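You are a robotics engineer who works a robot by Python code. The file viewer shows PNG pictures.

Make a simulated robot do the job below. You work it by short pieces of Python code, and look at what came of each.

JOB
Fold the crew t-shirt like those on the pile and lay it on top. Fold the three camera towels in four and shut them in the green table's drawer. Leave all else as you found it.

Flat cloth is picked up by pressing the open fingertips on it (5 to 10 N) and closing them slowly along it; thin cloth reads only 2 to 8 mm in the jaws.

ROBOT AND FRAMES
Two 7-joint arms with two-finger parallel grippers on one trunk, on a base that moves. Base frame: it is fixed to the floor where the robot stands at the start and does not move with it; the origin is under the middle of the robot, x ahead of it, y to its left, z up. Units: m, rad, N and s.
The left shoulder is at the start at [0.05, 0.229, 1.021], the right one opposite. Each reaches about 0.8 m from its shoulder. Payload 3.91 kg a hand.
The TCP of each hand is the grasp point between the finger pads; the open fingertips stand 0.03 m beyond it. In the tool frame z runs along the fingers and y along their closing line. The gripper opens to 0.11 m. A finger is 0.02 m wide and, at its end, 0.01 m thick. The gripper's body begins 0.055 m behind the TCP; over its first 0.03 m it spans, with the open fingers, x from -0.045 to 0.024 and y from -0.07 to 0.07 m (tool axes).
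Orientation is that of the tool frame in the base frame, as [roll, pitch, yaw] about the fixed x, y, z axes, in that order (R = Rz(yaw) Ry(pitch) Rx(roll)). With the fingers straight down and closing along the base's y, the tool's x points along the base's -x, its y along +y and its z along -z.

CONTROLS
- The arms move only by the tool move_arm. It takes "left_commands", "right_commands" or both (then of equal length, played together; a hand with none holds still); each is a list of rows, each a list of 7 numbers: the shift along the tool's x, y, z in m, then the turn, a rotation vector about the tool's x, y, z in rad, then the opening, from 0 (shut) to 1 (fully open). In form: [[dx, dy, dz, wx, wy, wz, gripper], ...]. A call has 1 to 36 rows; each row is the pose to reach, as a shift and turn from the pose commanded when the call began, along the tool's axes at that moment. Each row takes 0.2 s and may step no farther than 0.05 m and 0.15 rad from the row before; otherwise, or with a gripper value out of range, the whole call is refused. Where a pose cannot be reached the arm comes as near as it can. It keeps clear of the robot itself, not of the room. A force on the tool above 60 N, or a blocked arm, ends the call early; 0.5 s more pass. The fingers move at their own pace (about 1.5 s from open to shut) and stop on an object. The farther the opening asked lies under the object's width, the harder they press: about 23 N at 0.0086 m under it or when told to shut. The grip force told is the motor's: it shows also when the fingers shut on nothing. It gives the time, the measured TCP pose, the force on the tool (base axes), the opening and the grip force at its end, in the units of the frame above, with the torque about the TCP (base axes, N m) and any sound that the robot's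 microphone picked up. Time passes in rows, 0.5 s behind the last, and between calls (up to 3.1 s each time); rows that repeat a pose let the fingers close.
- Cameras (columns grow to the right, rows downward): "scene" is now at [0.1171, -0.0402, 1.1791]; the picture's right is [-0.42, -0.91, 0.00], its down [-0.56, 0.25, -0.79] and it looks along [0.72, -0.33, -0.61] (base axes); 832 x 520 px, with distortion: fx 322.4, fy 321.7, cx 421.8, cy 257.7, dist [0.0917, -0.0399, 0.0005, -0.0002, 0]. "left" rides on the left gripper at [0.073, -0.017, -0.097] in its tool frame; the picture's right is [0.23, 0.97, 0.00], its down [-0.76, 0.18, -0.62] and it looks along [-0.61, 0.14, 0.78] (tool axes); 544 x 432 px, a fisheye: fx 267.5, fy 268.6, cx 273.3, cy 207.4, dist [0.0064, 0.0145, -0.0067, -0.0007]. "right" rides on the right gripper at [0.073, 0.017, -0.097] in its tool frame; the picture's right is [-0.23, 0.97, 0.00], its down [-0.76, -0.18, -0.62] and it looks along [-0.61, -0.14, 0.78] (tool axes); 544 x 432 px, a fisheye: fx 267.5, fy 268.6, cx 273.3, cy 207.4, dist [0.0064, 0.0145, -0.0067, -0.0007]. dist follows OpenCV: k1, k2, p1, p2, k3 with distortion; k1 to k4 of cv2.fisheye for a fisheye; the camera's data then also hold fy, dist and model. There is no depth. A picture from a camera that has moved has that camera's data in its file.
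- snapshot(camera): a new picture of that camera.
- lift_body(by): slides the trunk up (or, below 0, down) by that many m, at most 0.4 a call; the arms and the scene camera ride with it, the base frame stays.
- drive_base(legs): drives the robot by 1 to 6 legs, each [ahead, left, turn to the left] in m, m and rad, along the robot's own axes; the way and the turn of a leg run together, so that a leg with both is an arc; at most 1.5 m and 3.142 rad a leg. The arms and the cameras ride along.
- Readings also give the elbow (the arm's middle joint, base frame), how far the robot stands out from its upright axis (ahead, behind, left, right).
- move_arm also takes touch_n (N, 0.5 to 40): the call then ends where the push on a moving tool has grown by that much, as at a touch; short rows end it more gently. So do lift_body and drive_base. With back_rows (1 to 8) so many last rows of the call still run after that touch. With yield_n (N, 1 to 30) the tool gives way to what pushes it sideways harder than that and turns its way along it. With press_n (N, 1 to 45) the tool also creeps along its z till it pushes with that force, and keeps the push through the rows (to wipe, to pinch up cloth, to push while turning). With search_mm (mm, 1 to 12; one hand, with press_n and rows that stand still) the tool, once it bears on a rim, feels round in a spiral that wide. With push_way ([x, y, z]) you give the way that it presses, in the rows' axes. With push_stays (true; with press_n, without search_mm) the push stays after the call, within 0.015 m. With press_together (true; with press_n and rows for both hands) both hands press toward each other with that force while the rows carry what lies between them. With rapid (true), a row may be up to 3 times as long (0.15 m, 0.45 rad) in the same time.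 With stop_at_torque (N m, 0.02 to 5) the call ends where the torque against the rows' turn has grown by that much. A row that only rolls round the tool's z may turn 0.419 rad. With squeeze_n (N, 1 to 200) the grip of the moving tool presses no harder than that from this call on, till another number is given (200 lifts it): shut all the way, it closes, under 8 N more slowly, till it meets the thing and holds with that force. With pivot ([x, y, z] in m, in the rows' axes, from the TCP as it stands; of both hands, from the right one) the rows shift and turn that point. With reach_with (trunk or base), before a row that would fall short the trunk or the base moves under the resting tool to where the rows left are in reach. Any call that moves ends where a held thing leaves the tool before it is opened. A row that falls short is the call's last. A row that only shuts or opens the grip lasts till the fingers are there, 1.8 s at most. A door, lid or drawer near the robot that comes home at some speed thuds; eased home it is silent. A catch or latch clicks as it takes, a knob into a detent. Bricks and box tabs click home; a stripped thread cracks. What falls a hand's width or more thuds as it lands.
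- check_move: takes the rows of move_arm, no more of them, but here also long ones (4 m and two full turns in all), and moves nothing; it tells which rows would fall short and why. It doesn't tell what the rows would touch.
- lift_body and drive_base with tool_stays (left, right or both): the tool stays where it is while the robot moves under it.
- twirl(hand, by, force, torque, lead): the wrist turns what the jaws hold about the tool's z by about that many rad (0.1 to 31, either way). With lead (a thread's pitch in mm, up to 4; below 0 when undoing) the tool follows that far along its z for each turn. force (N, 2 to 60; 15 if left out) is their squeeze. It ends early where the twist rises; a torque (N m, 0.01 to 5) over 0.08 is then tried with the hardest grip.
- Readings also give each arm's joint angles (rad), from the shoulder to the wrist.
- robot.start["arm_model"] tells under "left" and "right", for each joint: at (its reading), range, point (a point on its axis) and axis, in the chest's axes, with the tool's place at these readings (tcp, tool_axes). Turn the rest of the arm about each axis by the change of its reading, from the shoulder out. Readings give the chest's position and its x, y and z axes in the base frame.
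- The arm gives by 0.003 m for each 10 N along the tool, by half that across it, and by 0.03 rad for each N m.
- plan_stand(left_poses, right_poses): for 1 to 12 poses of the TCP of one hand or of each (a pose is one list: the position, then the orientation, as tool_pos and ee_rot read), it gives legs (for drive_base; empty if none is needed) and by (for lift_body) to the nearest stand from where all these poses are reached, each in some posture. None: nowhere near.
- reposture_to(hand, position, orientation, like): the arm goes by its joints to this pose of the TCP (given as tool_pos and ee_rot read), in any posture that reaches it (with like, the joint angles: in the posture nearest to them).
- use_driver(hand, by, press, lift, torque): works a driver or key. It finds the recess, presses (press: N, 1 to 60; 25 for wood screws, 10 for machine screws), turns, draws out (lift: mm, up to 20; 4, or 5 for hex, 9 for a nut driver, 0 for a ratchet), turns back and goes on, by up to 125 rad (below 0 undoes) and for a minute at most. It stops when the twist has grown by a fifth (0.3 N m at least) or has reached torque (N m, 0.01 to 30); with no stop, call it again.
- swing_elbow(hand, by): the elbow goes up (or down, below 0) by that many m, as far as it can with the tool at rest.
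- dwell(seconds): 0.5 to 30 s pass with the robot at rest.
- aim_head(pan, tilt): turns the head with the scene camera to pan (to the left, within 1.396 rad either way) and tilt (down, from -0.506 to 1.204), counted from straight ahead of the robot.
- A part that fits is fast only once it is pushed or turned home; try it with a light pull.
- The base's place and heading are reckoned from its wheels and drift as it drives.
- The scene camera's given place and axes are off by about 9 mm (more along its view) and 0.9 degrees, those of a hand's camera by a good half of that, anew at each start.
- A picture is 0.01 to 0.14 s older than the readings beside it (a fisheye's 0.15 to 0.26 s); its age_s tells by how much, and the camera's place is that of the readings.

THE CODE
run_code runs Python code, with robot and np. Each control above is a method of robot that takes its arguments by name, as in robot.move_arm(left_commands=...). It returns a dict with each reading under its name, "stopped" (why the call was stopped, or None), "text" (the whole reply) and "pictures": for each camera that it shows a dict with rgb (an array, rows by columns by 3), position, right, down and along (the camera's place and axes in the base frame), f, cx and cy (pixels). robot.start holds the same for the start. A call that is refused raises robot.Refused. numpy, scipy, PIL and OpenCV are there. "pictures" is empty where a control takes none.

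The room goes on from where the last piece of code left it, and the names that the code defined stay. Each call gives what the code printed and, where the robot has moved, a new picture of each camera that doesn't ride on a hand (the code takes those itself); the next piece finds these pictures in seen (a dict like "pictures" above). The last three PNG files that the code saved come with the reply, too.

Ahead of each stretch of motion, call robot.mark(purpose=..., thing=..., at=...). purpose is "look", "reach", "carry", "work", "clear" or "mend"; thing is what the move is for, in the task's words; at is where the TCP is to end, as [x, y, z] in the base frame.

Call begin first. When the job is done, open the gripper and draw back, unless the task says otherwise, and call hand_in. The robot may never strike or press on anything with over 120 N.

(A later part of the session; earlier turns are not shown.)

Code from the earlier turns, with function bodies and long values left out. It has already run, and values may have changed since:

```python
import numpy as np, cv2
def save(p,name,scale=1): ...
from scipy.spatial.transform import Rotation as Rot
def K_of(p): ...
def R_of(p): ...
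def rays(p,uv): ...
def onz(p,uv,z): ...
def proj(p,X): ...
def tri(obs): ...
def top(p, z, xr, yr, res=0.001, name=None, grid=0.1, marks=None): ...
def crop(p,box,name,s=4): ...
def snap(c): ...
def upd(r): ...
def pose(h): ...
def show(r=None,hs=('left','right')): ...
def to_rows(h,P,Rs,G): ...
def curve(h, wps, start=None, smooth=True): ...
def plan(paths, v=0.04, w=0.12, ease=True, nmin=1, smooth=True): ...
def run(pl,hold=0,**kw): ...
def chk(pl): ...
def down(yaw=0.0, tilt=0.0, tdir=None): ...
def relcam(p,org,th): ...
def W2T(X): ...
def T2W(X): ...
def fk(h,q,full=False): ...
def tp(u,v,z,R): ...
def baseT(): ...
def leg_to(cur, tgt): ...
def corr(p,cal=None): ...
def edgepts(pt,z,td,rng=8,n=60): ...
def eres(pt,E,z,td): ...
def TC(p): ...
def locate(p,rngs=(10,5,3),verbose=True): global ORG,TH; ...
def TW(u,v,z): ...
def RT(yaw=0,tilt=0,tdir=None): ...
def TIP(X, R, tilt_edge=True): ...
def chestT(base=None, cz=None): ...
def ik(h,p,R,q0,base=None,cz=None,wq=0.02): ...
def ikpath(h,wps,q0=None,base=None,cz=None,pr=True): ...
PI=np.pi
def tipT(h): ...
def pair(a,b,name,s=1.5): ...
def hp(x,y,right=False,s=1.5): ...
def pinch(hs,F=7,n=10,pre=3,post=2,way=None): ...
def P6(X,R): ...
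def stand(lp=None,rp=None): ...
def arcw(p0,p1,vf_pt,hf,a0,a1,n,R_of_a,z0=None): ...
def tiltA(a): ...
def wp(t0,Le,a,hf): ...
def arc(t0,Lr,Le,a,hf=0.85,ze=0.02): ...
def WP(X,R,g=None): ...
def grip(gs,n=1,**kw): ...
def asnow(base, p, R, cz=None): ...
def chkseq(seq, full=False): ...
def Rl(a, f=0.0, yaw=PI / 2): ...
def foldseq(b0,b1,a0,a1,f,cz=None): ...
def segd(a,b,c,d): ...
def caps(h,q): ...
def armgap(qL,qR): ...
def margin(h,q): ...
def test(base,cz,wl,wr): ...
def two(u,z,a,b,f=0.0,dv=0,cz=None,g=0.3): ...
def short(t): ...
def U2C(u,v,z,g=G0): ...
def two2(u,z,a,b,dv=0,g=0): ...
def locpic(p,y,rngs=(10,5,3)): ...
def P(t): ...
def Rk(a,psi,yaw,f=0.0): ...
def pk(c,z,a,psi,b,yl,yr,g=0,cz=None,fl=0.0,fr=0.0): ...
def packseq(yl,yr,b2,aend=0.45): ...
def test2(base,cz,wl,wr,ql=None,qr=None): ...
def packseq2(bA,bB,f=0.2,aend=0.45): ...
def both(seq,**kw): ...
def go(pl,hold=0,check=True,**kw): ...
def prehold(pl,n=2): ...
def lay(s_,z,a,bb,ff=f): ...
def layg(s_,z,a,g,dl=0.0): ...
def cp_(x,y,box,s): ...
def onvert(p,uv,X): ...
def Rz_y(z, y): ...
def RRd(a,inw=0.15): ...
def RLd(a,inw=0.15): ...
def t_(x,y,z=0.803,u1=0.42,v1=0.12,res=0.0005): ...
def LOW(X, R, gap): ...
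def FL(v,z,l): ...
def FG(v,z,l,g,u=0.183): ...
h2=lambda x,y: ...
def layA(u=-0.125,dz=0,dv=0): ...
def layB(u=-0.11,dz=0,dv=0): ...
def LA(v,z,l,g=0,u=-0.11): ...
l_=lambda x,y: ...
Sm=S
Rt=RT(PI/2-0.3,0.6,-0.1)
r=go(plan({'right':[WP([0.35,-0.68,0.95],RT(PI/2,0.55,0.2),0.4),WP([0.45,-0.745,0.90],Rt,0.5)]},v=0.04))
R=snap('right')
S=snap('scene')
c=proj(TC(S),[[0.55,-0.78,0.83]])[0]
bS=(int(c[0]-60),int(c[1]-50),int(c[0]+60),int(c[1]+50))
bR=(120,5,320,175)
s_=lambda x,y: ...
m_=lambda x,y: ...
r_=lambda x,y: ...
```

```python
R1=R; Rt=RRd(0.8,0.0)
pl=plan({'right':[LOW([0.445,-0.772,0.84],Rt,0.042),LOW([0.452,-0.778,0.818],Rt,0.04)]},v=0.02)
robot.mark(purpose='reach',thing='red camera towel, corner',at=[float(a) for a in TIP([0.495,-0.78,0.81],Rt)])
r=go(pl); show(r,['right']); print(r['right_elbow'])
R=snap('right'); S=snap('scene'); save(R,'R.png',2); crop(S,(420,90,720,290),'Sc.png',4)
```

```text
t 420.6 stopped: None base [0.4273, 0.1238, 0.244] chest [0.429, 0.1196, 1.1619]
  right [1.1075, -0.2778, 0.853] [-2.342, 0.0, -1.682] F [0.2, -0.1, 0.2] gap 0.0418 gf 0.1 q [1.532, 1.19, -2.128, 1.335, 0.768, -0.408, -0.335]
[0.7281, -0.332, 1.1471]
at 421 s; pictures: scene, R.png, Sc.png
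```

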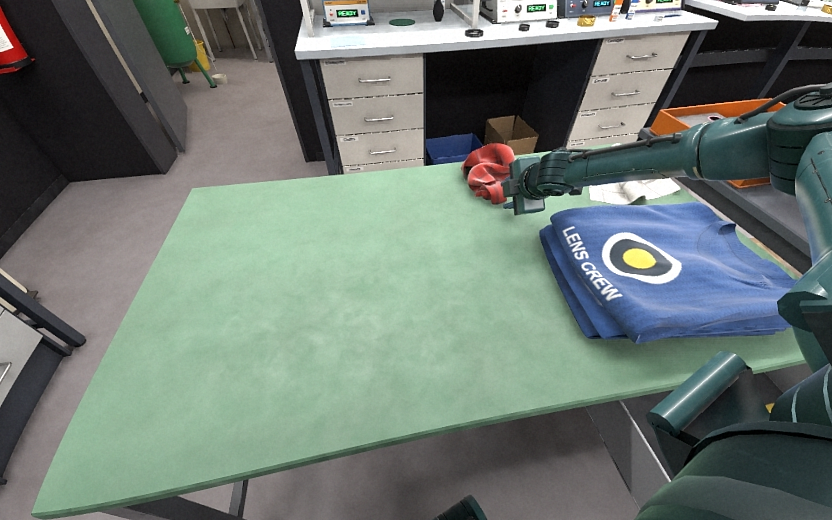

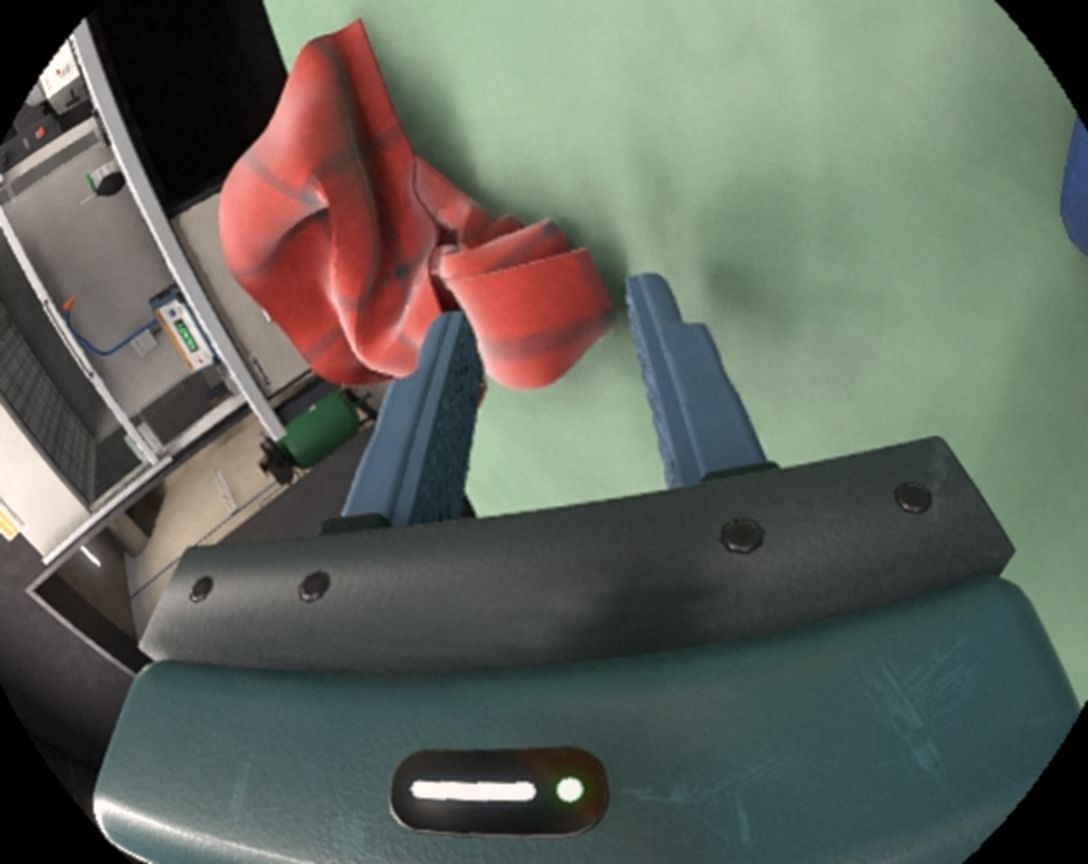

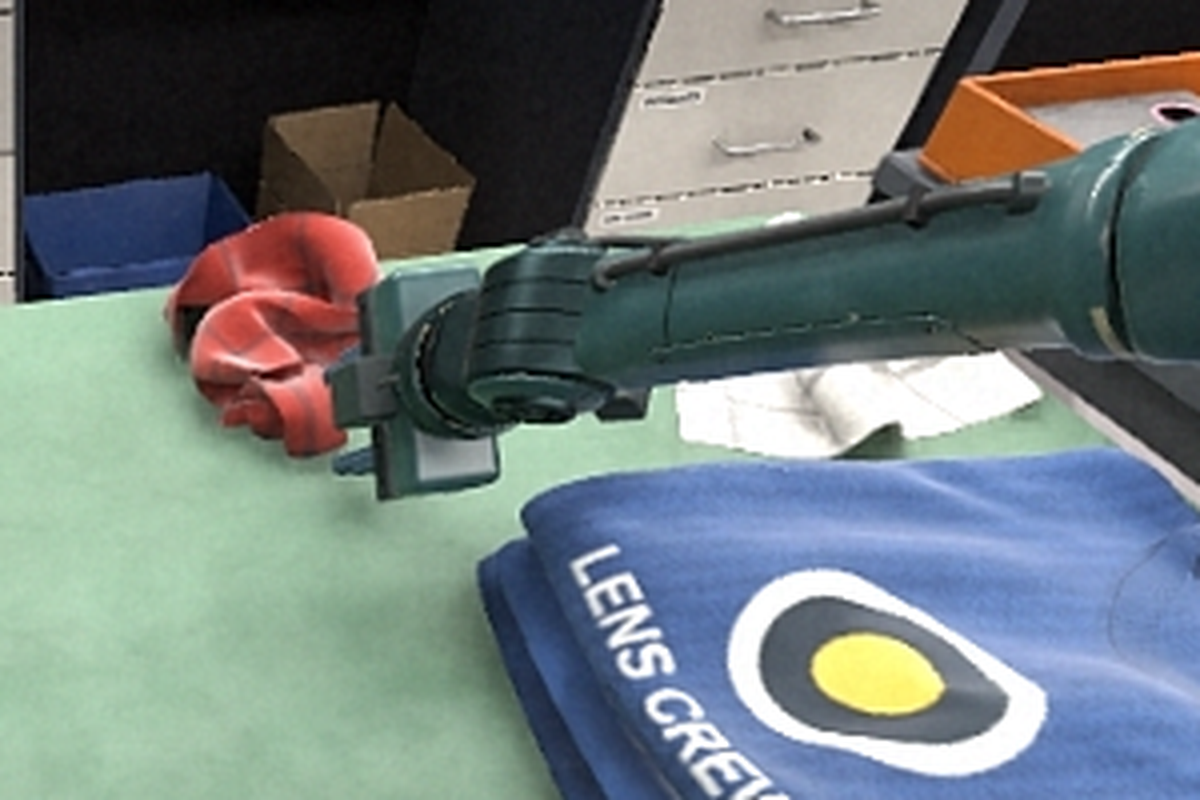

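```python
a_=lambda x,y:(TC(R1),cp_(x,y,bR,6)); r_=lambda x,y:(TC(R),h2(x,y))
for n,o in {'corner':[a_(1015,275),r_(586,249)],'dot':[a_(1115,420),r_(609,316)],'left':[a_(1140,447),r_(613,325)],'behind':[a_(912,280),r_(546,222)],'edgeback':[a_(700,412),r_(450,281)],'cornerR':[a_(302,60),r_(359,19)]}.items():
    X,e=tri(o); print(n,X.round(3),np.round(e,4))
crop(R,(200,90,340,210),'Rc.png',8)
```

```text
corner [ 0.471 -0.792  0.805] [0.0009 0.0009]
dot [ 0.469 -0.768  0.803] [0.0008 0.0008]
left [ 0.47  -0.763  0.8  ] [0.0014 0.0014]
behind [ 0.489 -0.798  0.802] [0.0014 0.0014]
edgeback [ 0.497 -0.795  0.839] [0.0014 0.0014]
cornerR [ 0.575 -0.888  0.798] [0.0002 0.0002]
at 421 s; pictures: Rc.png
```

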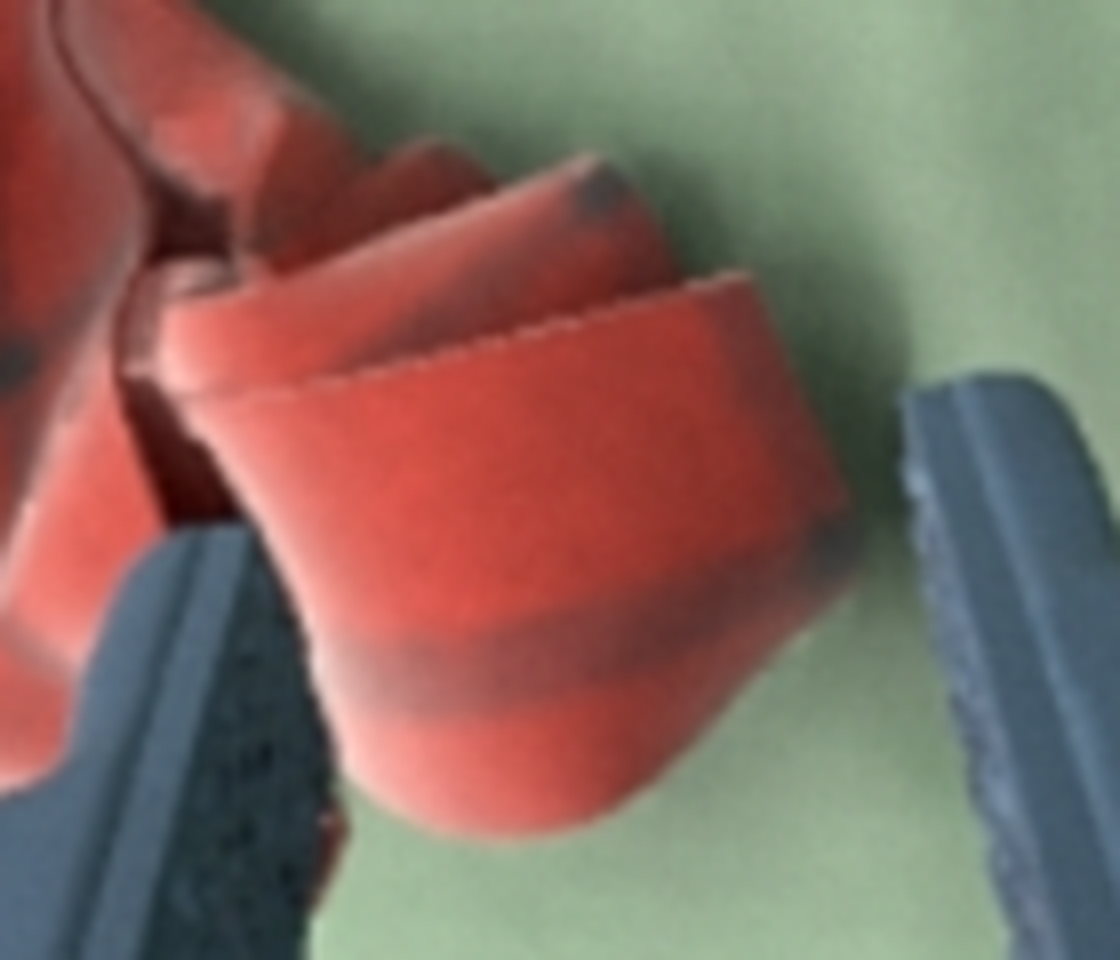

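```python
Rt=RRd(0.7,0.0)
pl=plan({'right':[LOW([0.458,-0.78,0.812],Rt,0.052),LOW([0.474,-0.781,0.808],Rt,0.052),LOW([0.482,-0.781,0.808],Rt,0.03),LOW([0.486,-0.781,0.809],Rt,0.012),LOW([0.487,-0.781,0.811],Rt,0.0)]},v=0.008,ease=False)
r=go(pl,hold=2); show(r,['right'])
R=snap('right'); save(R,'R.png',2)
```

```text
t 422.6 stopped: None base [0.4273, 0.1238, 0.244] chest [0.4287, 0.1196, 1.1603]
  right [1.1304, -0.2836, 0.8352] [-2.44, 0.002, -1.679] F [0.2, 0.1, 1.8] gap 0.0065 gf 8.8 q [1.484, 1.072, -2.108, 1.108, 1.26, -0.389, -0.778]
at 423 s; pictures: scene, R.png
```

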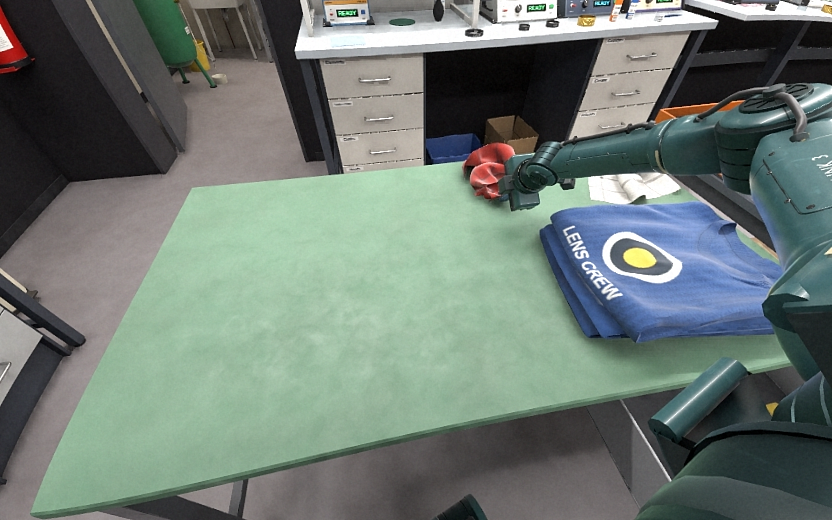

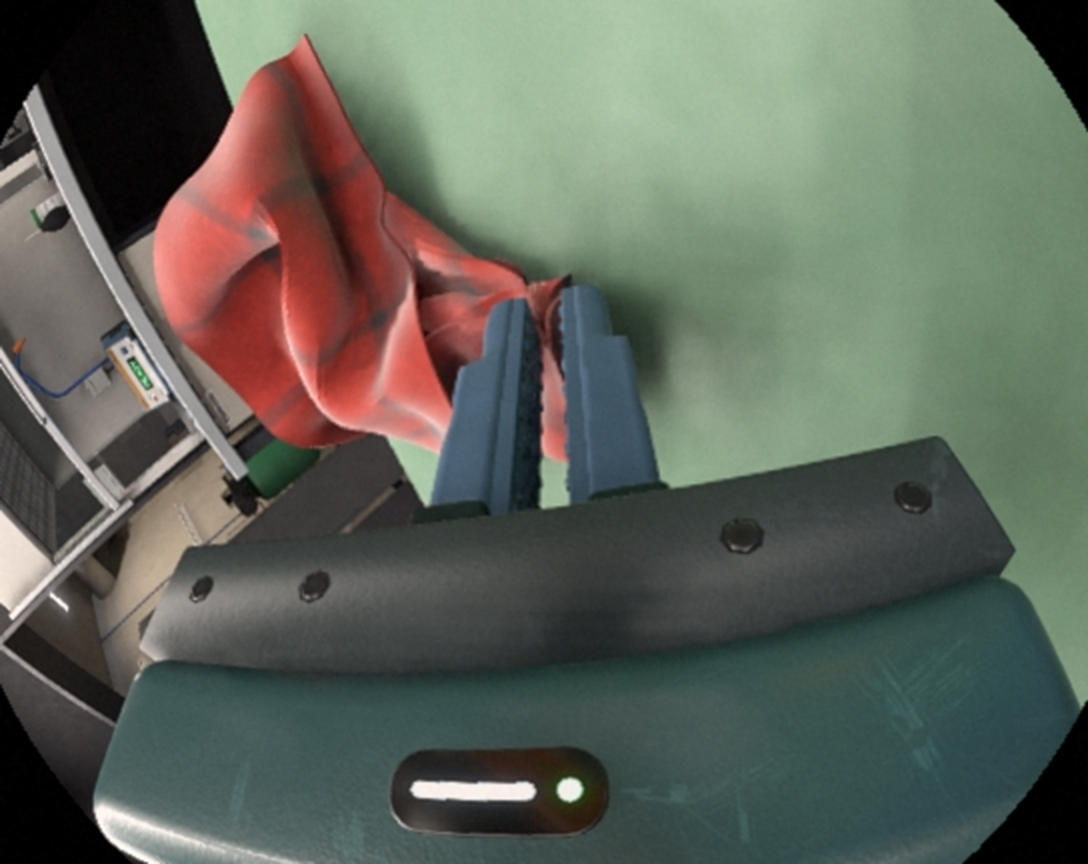

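```python
pl=plan({'right':[WP([0.48,-0.765,0.88],RRd(0.6,0.0),0),WP([0.42,-0.68,1.02],RT(PI/2-0.1,0.45,0.1),0),WP([0.29,-0.52,1.14],RT(1.3,0.3,0.5),0),WP([0.17,-0.39,1.18],RT(1.1,0.25,0.8),0)]},v=0.04)
robot.mark(purpose='carry',thing='red camera towel',at=[float(a) for a in T2W([0.14,-0.36,1.31])])
r=go(pl); show(r,['right'])
r=upd(robot.lift_body(by=0.10))
r=upd(robot.aim_head(pan=0.0,tilt=0.85))
r=upd(robot.drive_base(legs=[leg_to(baseT(),(-0.305,-0.27,-0.01))])); print(r['stopped'])
S=snap('scene'); locate(S,(16,8,4,3)); print(tipT('right'),tipT('left'))
```

```text
t 426.7 stopped: None base [0.4273, 0.1238, 0.244] chest [0.4291, 0.1199, 1.1616]
  right [0.8731, 0.132, 1.208] [-3.064, 0.239, -2.141] F [0.3, -0.2, -0.4] gap 0.0045 gf 4.4 q [2.285, 0.569, -1.726, 1.726, 2.033, -1.524, 0.403]
None
edges [60, 47, 4, 46] res 0.24 baseT [-0.304 -0.279 -0.015] -> [-0.307 -0.276 -0.007]
[ 0.13355327 -0.36837785  1.2793382 ] [0.07103671 0.02217568 1.15069151]
at 432 s; pictures: scene
```

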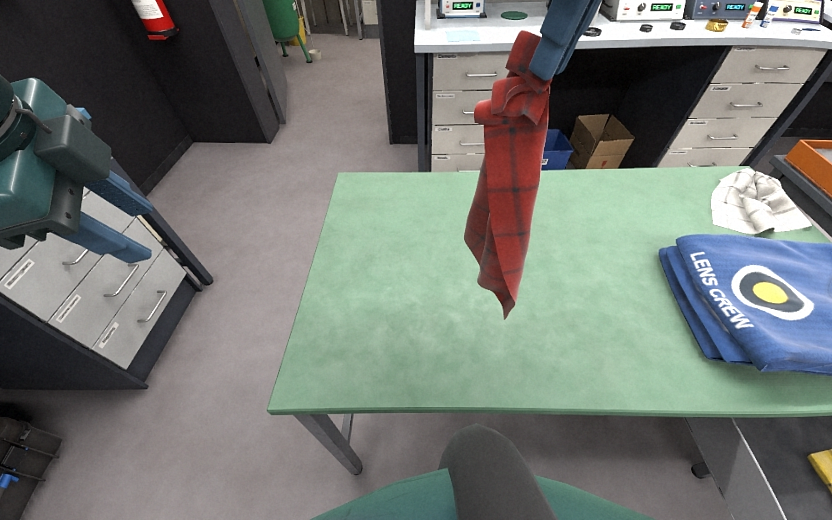

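```python
S=snap('scene'); R=snap('right'); L=snap('left')
bS=(440,15,600,335); crop(S,bS,'Sc.png',4); save(R,'R.png',2); save(L,'L.png',2); show()
```

```text
t 431.9 stopped: None base [0.4181, 0.2992, -0.123] chest [0.4188, 0.3019, 1.2608]
  left [0.8191, 0.5521, 1.1794] [2.859, 0.084, 1.737] F [0.0, 0.3, -0.1] gap 0.0445 gf 0.1 q [1.806, 1.353, -1.428, 2.292, 1.616, -1.646, -0.33]
  right [0.8374, 0.1536, 1.3084] [-3.065, 0.239, -2.51] F [0.1, -0.1, -0.3] gap 0.0045 gf 4.2 q [2.288, 0.567, -1.726, 1.723, 2.037, -1.525, 0.4]
at 434 s; pictures: Sc.png, R.png, L.png
```

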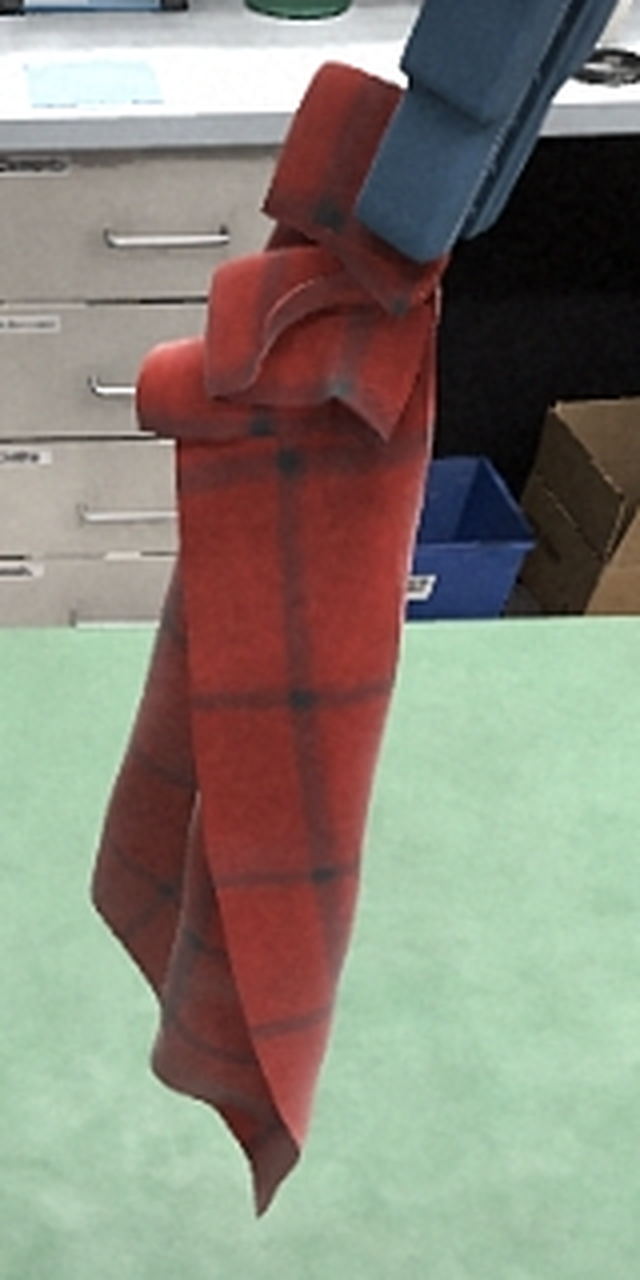

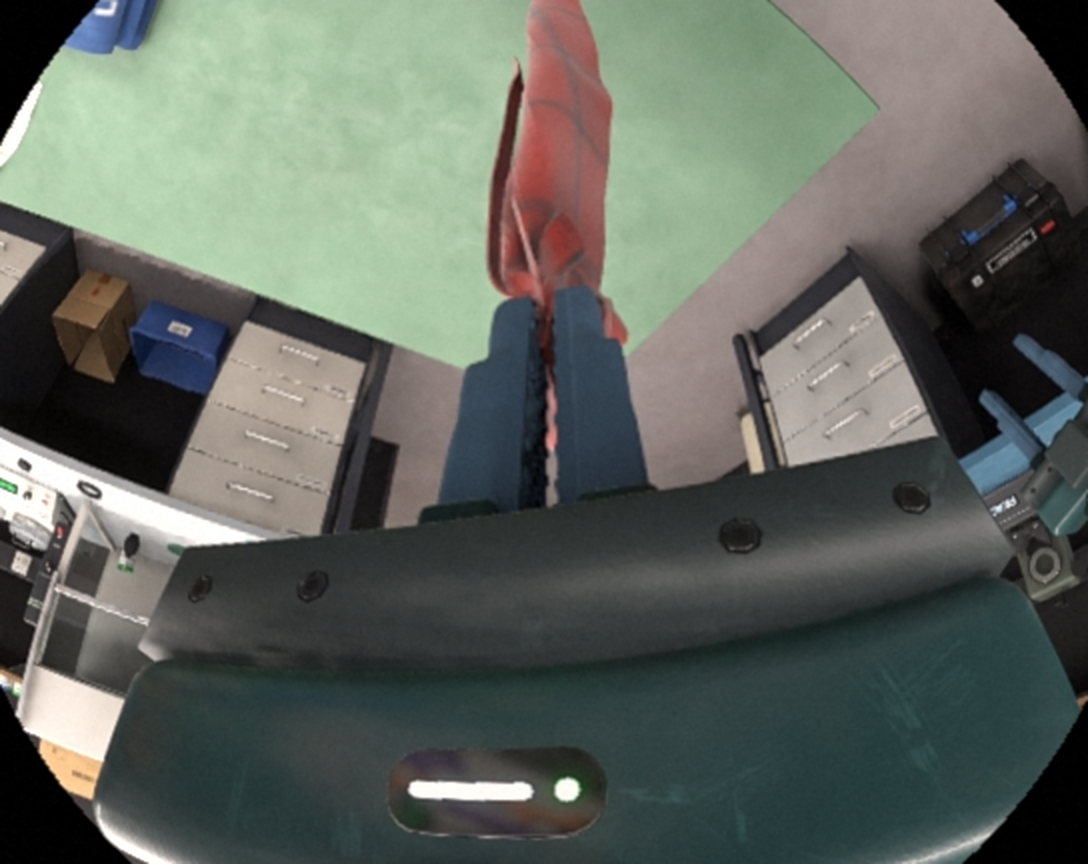

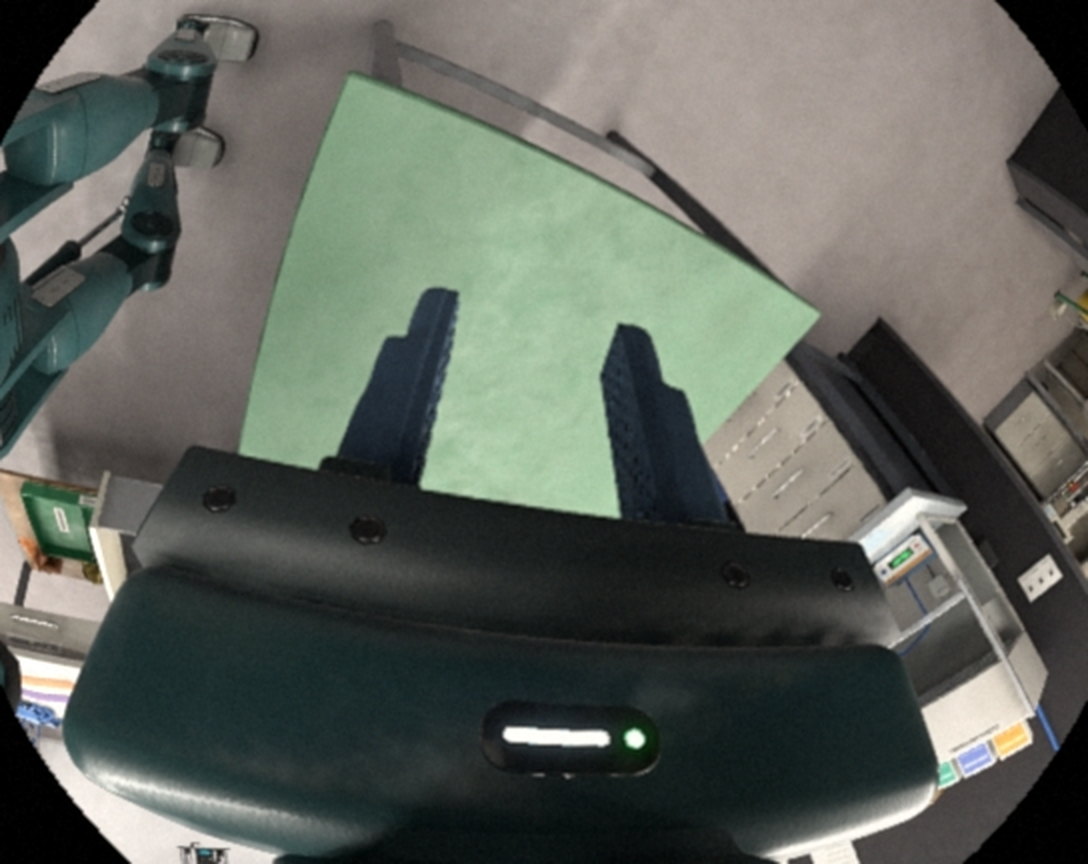

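```python
RLh=RT(-PI/2,1.25,-PI/2)
pl=plan({'left':[WP([0.10,-0.10,1.05],RT(-PI/2,0.8,-1.3),0.4),WP([0.12,-0.22,0.97],RLh,0.4)]},v=0.04,w=0.14)
robot.mark(purpose='reach',thing='red camera towel, lowest corner',at=[float(a) for a in TIP([0.12,-0.36,0.94],RLh)])
r=go(pl); show(r,['left'])
```

```text
t 436.7 stopped: None base [0.4181, 0.2996, -0.123] chest [0.4188, 0.3017, 1.2607]
  left [0.851, 0.3331, 0.9799] [3.136, 1.254, 1.45] F [0.2, 0.2, 0.0] gap 0.0445 gf 0.0 q [0.874, 0.897, -1.351, 1.686, 2.505, -0.721, -1.635]
at 437 s; pictures: scene
```

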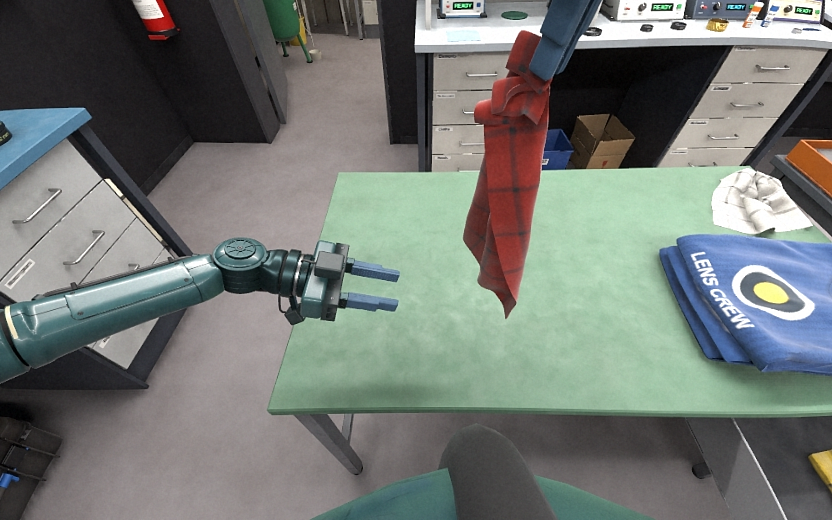

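```python
S=snap('scene'); L=snap('left')
bS=(420,170,580,335); crop(S,bS,'Sc.png',6); bL=(170,20,370,260); crop(L,bL,'Lc.png',5)
```

```text
at 437 s; pictures: Sc.png, Lc.png
```

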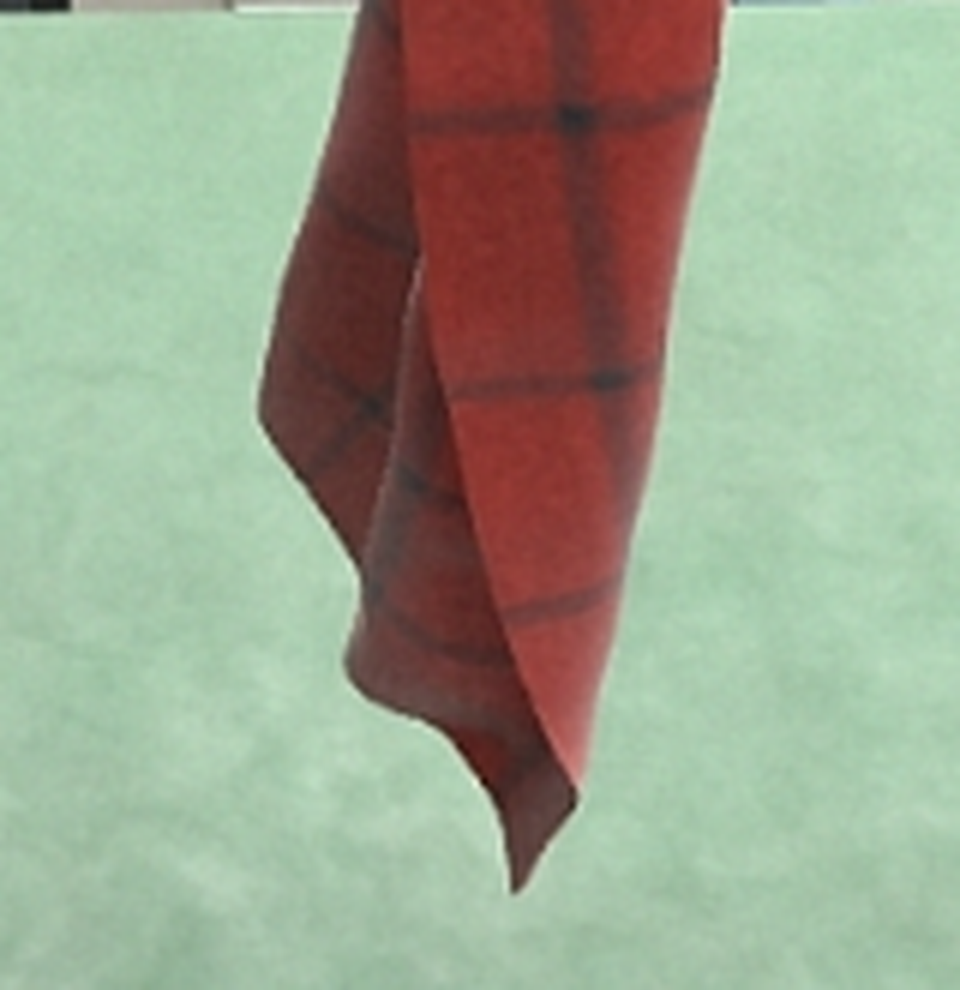

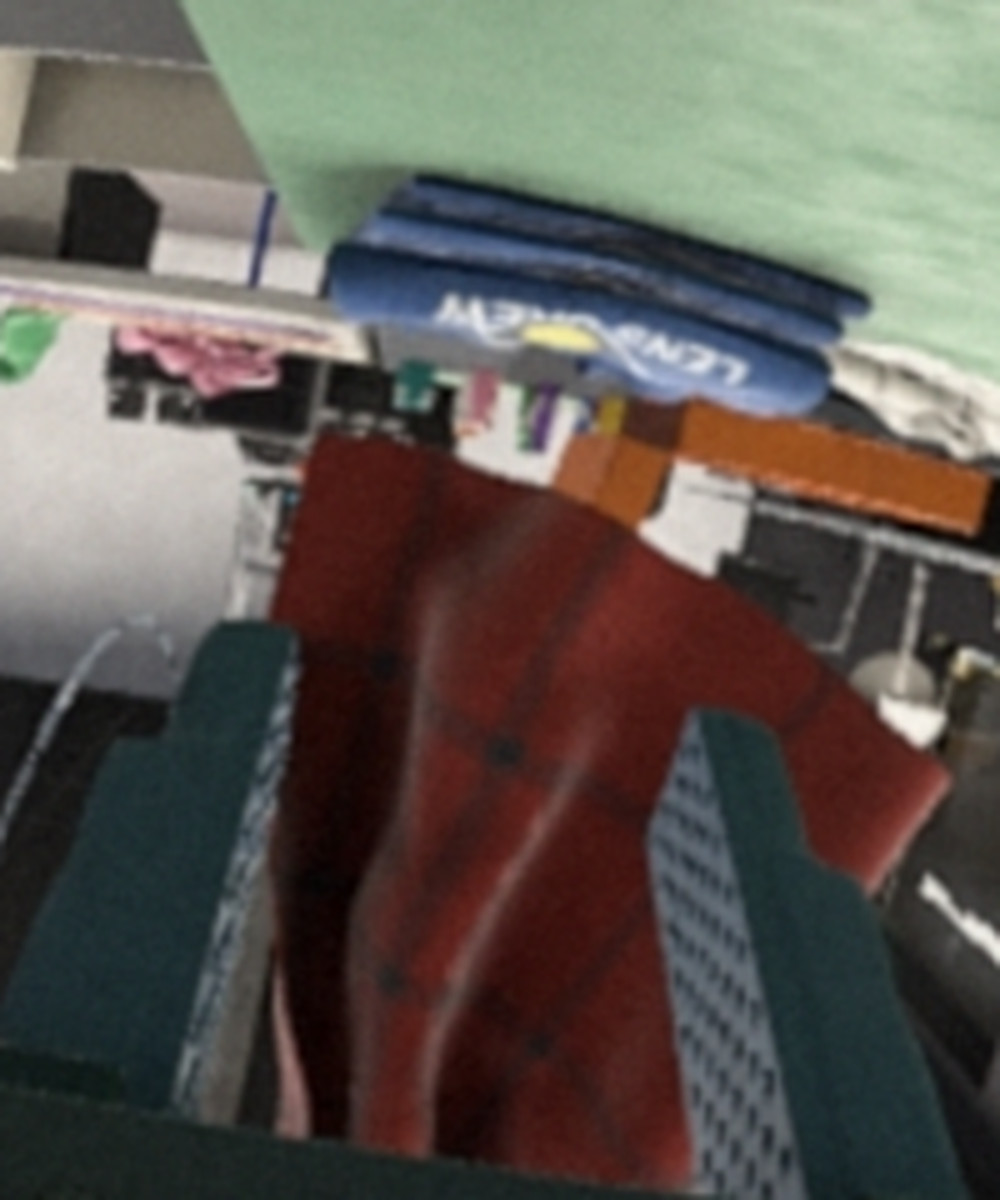

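```python
s_=lambda x,y:(TC(S),cp_(x,y,bS,6)); l_=lambda x,y:(TC(L),cp_(x,y,bL,5))
for n,o in {'corner':[s_(513,895),l_(318,435)],'side':[s_(580,795),l_(272,615)],'b1':[s_(490,790),l_(440,455)],'b2':[s_(350,665),l_(560,495)],'b2b':[s_(370,600),l_(630,530)],'b3':[s_(315,470),l_(835,680)],'farlobe':[s_(260,415),l_(950,775)],'dot':[s_(408,483),l_(503,748)],'dotb':[s_(372,408),l_(680,820)],'e1':[s_(503,620),l_(272,880)]}.items():
    X,e=tri(o); print(n,X.round(3),np.round(e,4))
```

```text
corner [ 0.081 -0.392  0.944] [0.0031 0.0031]
side [ 0.08  -0.4    0.989] [0.0052 0.0052]
b1 [ 0.111 -0.392  0.944] [0.0048 0.0048]
b2 [ 0.141 -0.358  0.95 ] [0.0106 0.0106]
b2b [ 0.159 -0.366  0.955] [0.0116 0.0116]
b3 [ 0.203 -0.352  0.972] [0.0051 0.0051]
farlobe [ 0.224 -0.336  0.98 ] [0. 0.]
dot [ 0.146 -0.368  1.012] [0.0162 0.0162]
dotb [ 0.182 -0.362  1.014] [0.0084 0.0084]
e1 [ 0.091 -0.374  1.046] [0.0037 0.0037]
at 437 s; pictures: none, as the robot has not moved
```

```python
h_=-1.2; RLh=RT(h_,1.4,h_)
Rr1=Rot.from_euler('z',-1.2)*pose('right')[1]
pl=plan({'right':[WP([0.16,-0.33,1.279],Rr1,0)],'left':[WP([0.095,-0.215,0.965],RLh,0.38)]},v=0.03,w=0.085)
robot.mark(purpose='reach',thing='red camera towel, lowest corner',at=[float(a) for a in TIP([0.125,-0.31,0.955],RLh)])
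r=go(pl); show(r)
```

```text
t 441.1 stopped: None base [0.4181, 0.2996, -0.123] chest [0.4188, 0.3016, 1.2601]
  left [0.8175, 0.341, 0.9704] [3.131, 1.393, 1.815] F [0.2, 0.2, -0.3] gap 0.0415 gf 0.0 q [0.312, 0.951, -0.942, 1.953, 2.44, -0.332, -1.703]
  right [0.8705, 0.1961, 1.3077] [-3.065, 0.241, 2.576] F [0.0, -0.1, -0.1] gap 0.0045 gf 4.2 q [2.384, 0.195, -1.944, 1.408, 2.133, -1.627, 1.501]
at 441 s; pictures: scene
```

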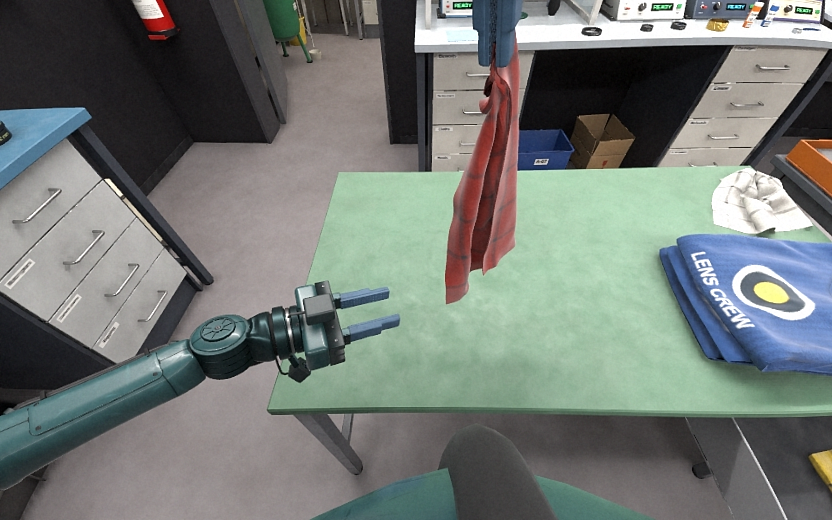

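```python
S=snap('scene'); L=snap('left')
bS=(390,170,550,335); crop(S,bS,'Sc.png',6); bL=(170,20,370,260); crop(L,bL,'Lc.png',5)
```

```text
at 442 s; pictures: Sc.png, Lc.png
```

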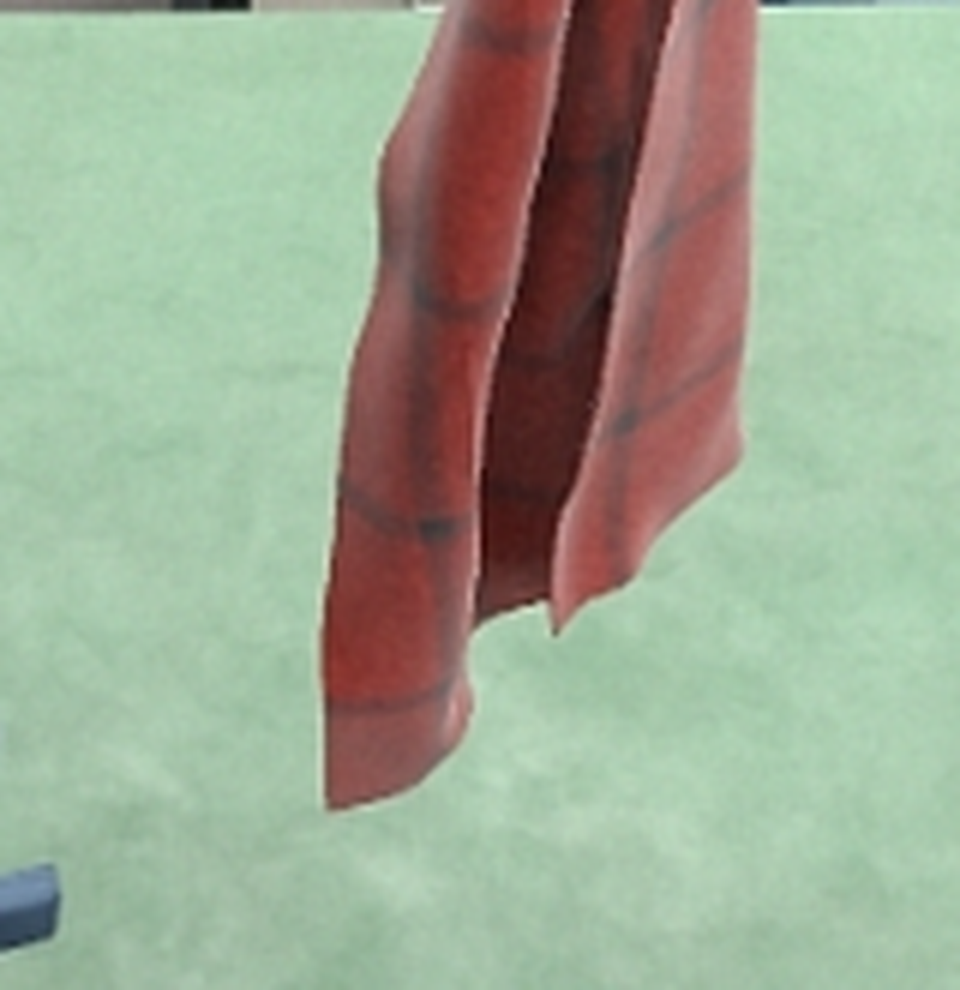

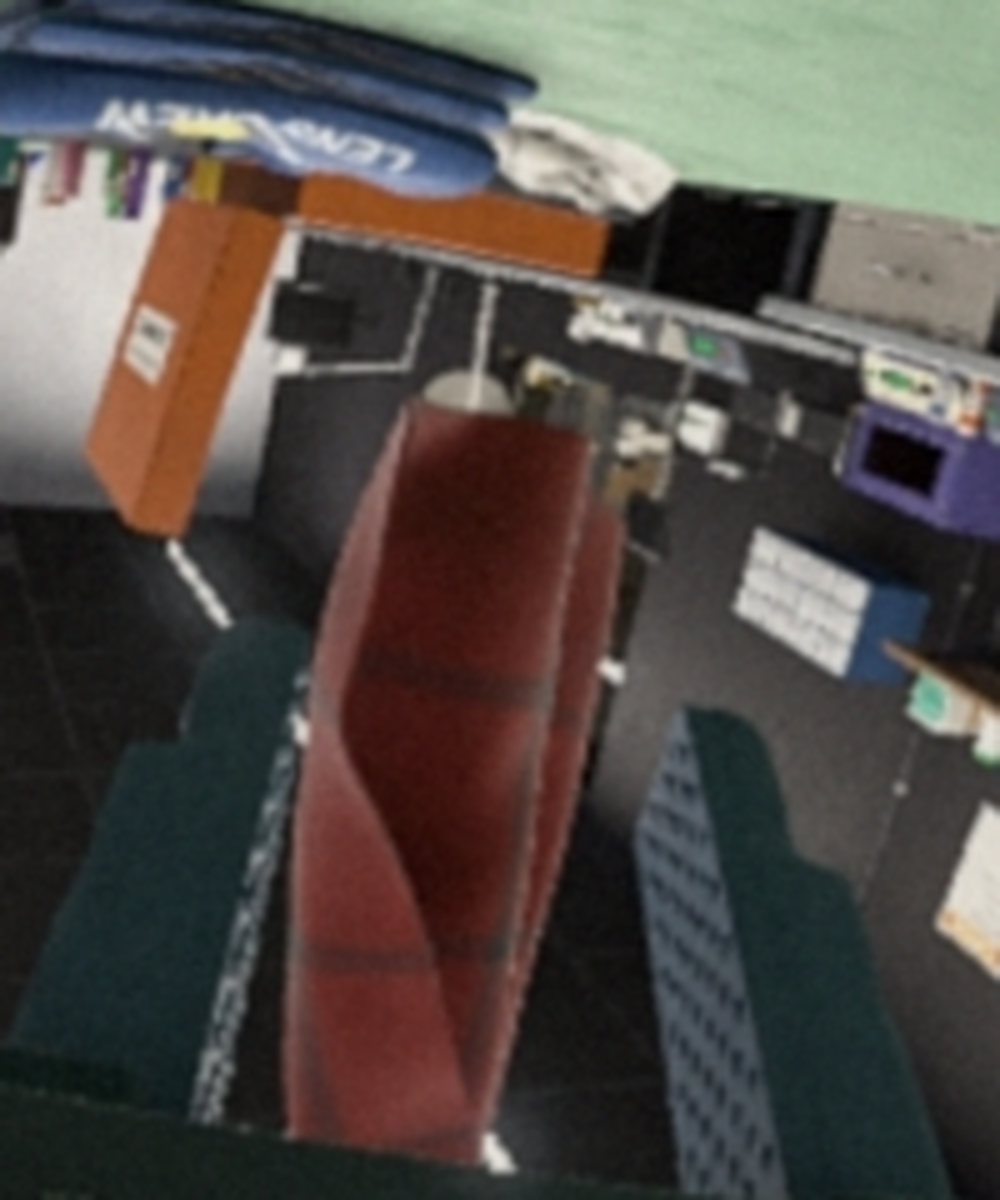

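```python
for n,o in {'corner':[s_(328,808),l_(410,408)],'e1':[s_(325,705),l_(350,655)],'e2':[s_(340,490),l_(438,965)],'b1':[s_(420,785),l_(420,408)],'b2':[s_(470,720),l_(590,440)],'dot':[s_(433,528),l_(290,955)],'dot0':[s_(455,690),l_(318,660)]}.items():
    X,e=tri(o); print(n,X.round(3),np.round(e,4))
S1=snap('scene'); print(np.abs(S['rgb'].astype(int)-S1['rgb'])[200:310,440:520].mean())
```

```text
corner [ 0.109 -0.3    0.942] [0.0026 0.0026]
e1 [ 0.109 -0.299  0.987] [0.0049 0.0049]
e2 [ 0.135 -0.299  1.046] [0.0004 0.0004]
b1 [ 0.118 -0.325  0.943] [0.0004 0.0004]
b2 [ 0.152 -0.338  0.941] [0.0087 0.0087]
dot [ 0.112 -0.319  1.056] [0.0016 0.0016]
dot0 [ 0.111 -0.329  0.996] [0.0015 0.0015]
2.0390151515151516
at 442 s; pictures: none, as the robot has not moved
```

```python
pl=plan({'left':[WP([0.099,-0.272,0.961],RLh,0.30),WP([0.116,-0.325,0.955],RLh,0.27)]},v=0.022)
r=go(pl); L1=snap('left')
r=grip({'left':0.0}); show(r,['left'])
L=snap('left'); S=snap('scene'); pair(L1,L,'P.png'); crop(S,(390,170,550,335),'Sc.png',6)
```

```text
t 444.2 stopped: None base [0.4181, 0.2996, -0.123] chest [0.4188, 0.3016, 1.2601]
  left [0.8247, 0.23, 0.9605] [-3.121, 1.405, 1.845] F [-0.2, 0.2, 0.0] gap 0.002 gf 22.9 q [0.593, 0.677, -1.272, 1.827, 2.246, -0.094, -1.487]
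at 444 s; pictures: scene, P.png, Sc.png
```

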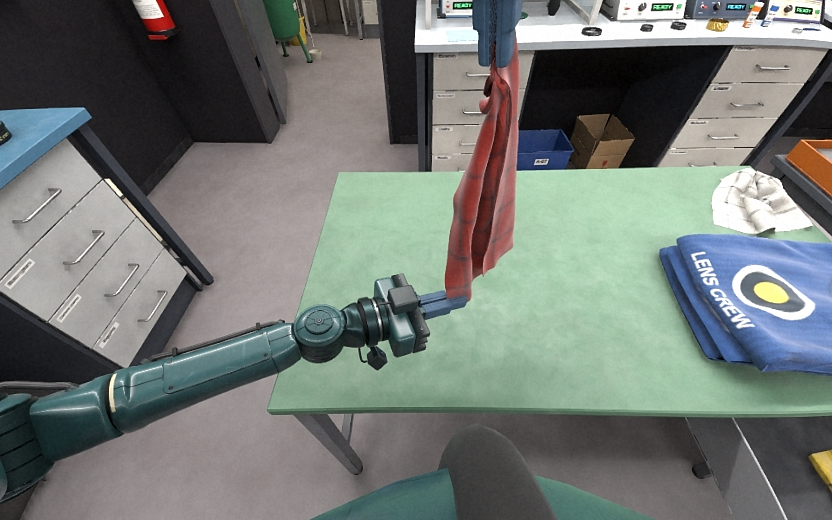

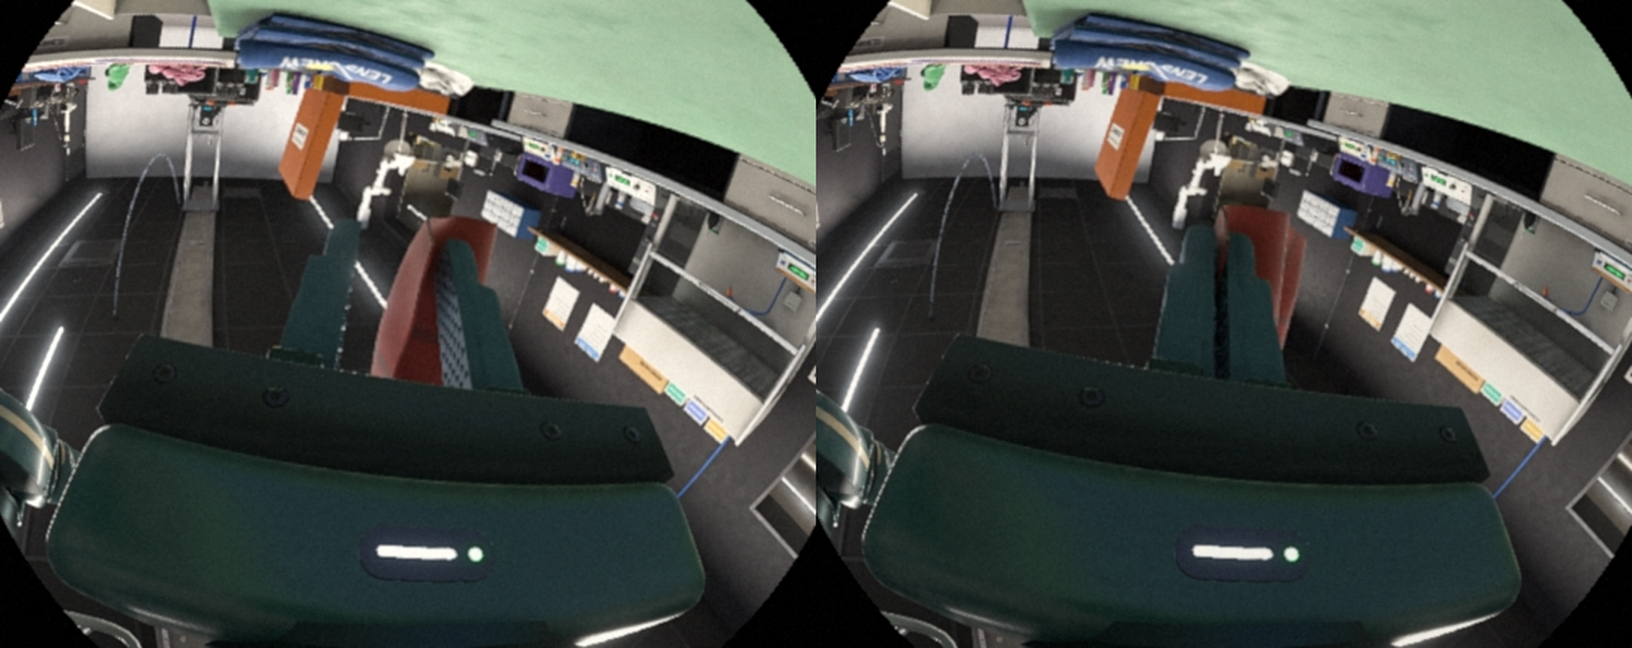

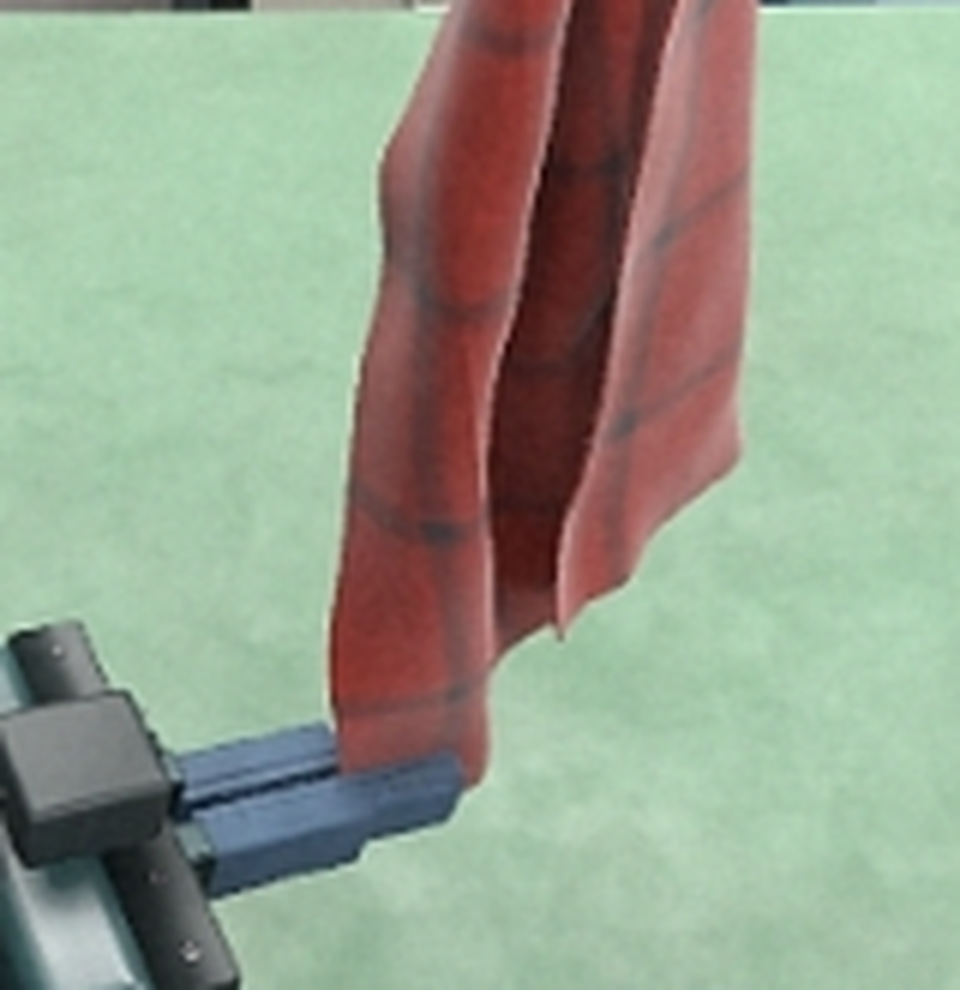

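```python
pl=plan({'left':[WP([0.11,-0.22,1.05],RT(-1.35,0.9,-1.35),0),WP([0.11,-0.19,1.19],RT(-1.5,0.35,-1.3),0),WP([0.12,-0.22,1.285],RT(-PI/2,0.15,0.3),0)],
         'right':[WP([0.15,-0.43,1.25],RT(-0.1,0.3,0.6),0),WP([0.13,-0.47,1.14],RT(0.4,0.45,1.0),0),WP([0.12,-0.38,1.04],RT(0.9,0.7,1.3),0)]},v=0.04,w=0.13)
robot.mark(purpose='work',thing='red camera towel: hang it from a corner',at=[float(a) for a in pl['left'][0][-1]])
r=go(pl)
r=grip({'right':0.4})
RRh=RT(PI/2,1.3,PI/2)
pl=plan({'right':[WP([0.115,-0.41,1.02],RT(1.2,1.0,1.45),0.42),WP([0.11,-0.42,0.97],RRh,0.42)]},v=0.04,w=0.13)
robot.mark(purpose='reach',thing='red camera towel, second corner',at=[float(a) for a in TIP([0.11,-0.28,0.96],RRh)])
r=go(pl); show(r)
```

```text
t 450.8 stopped: None base [0.4181, 0.2996, -0.123] chest [0.4185, 0.3017, 1.2607]
  left [0.8436, 0.3023, 1.3143] [2.997, -0.047, 1.457] F [0.1, 0.2, -0.3] gap 0.002 gf 23.4 q [2.548, 0.267, -2.061, 1.573, 2.351, -1.468, -0.529]
  right [0.8116, 0.0783, 0.978] [3.138, 1.304, -1.691] F [0.4, 0.2, -0.4] gap 0.0445 gf 0.0 q [0.829, 1.058, -1.326, 1.597, 2.707, -0.955, -1.868]
at 451 s; pictures: scene
```

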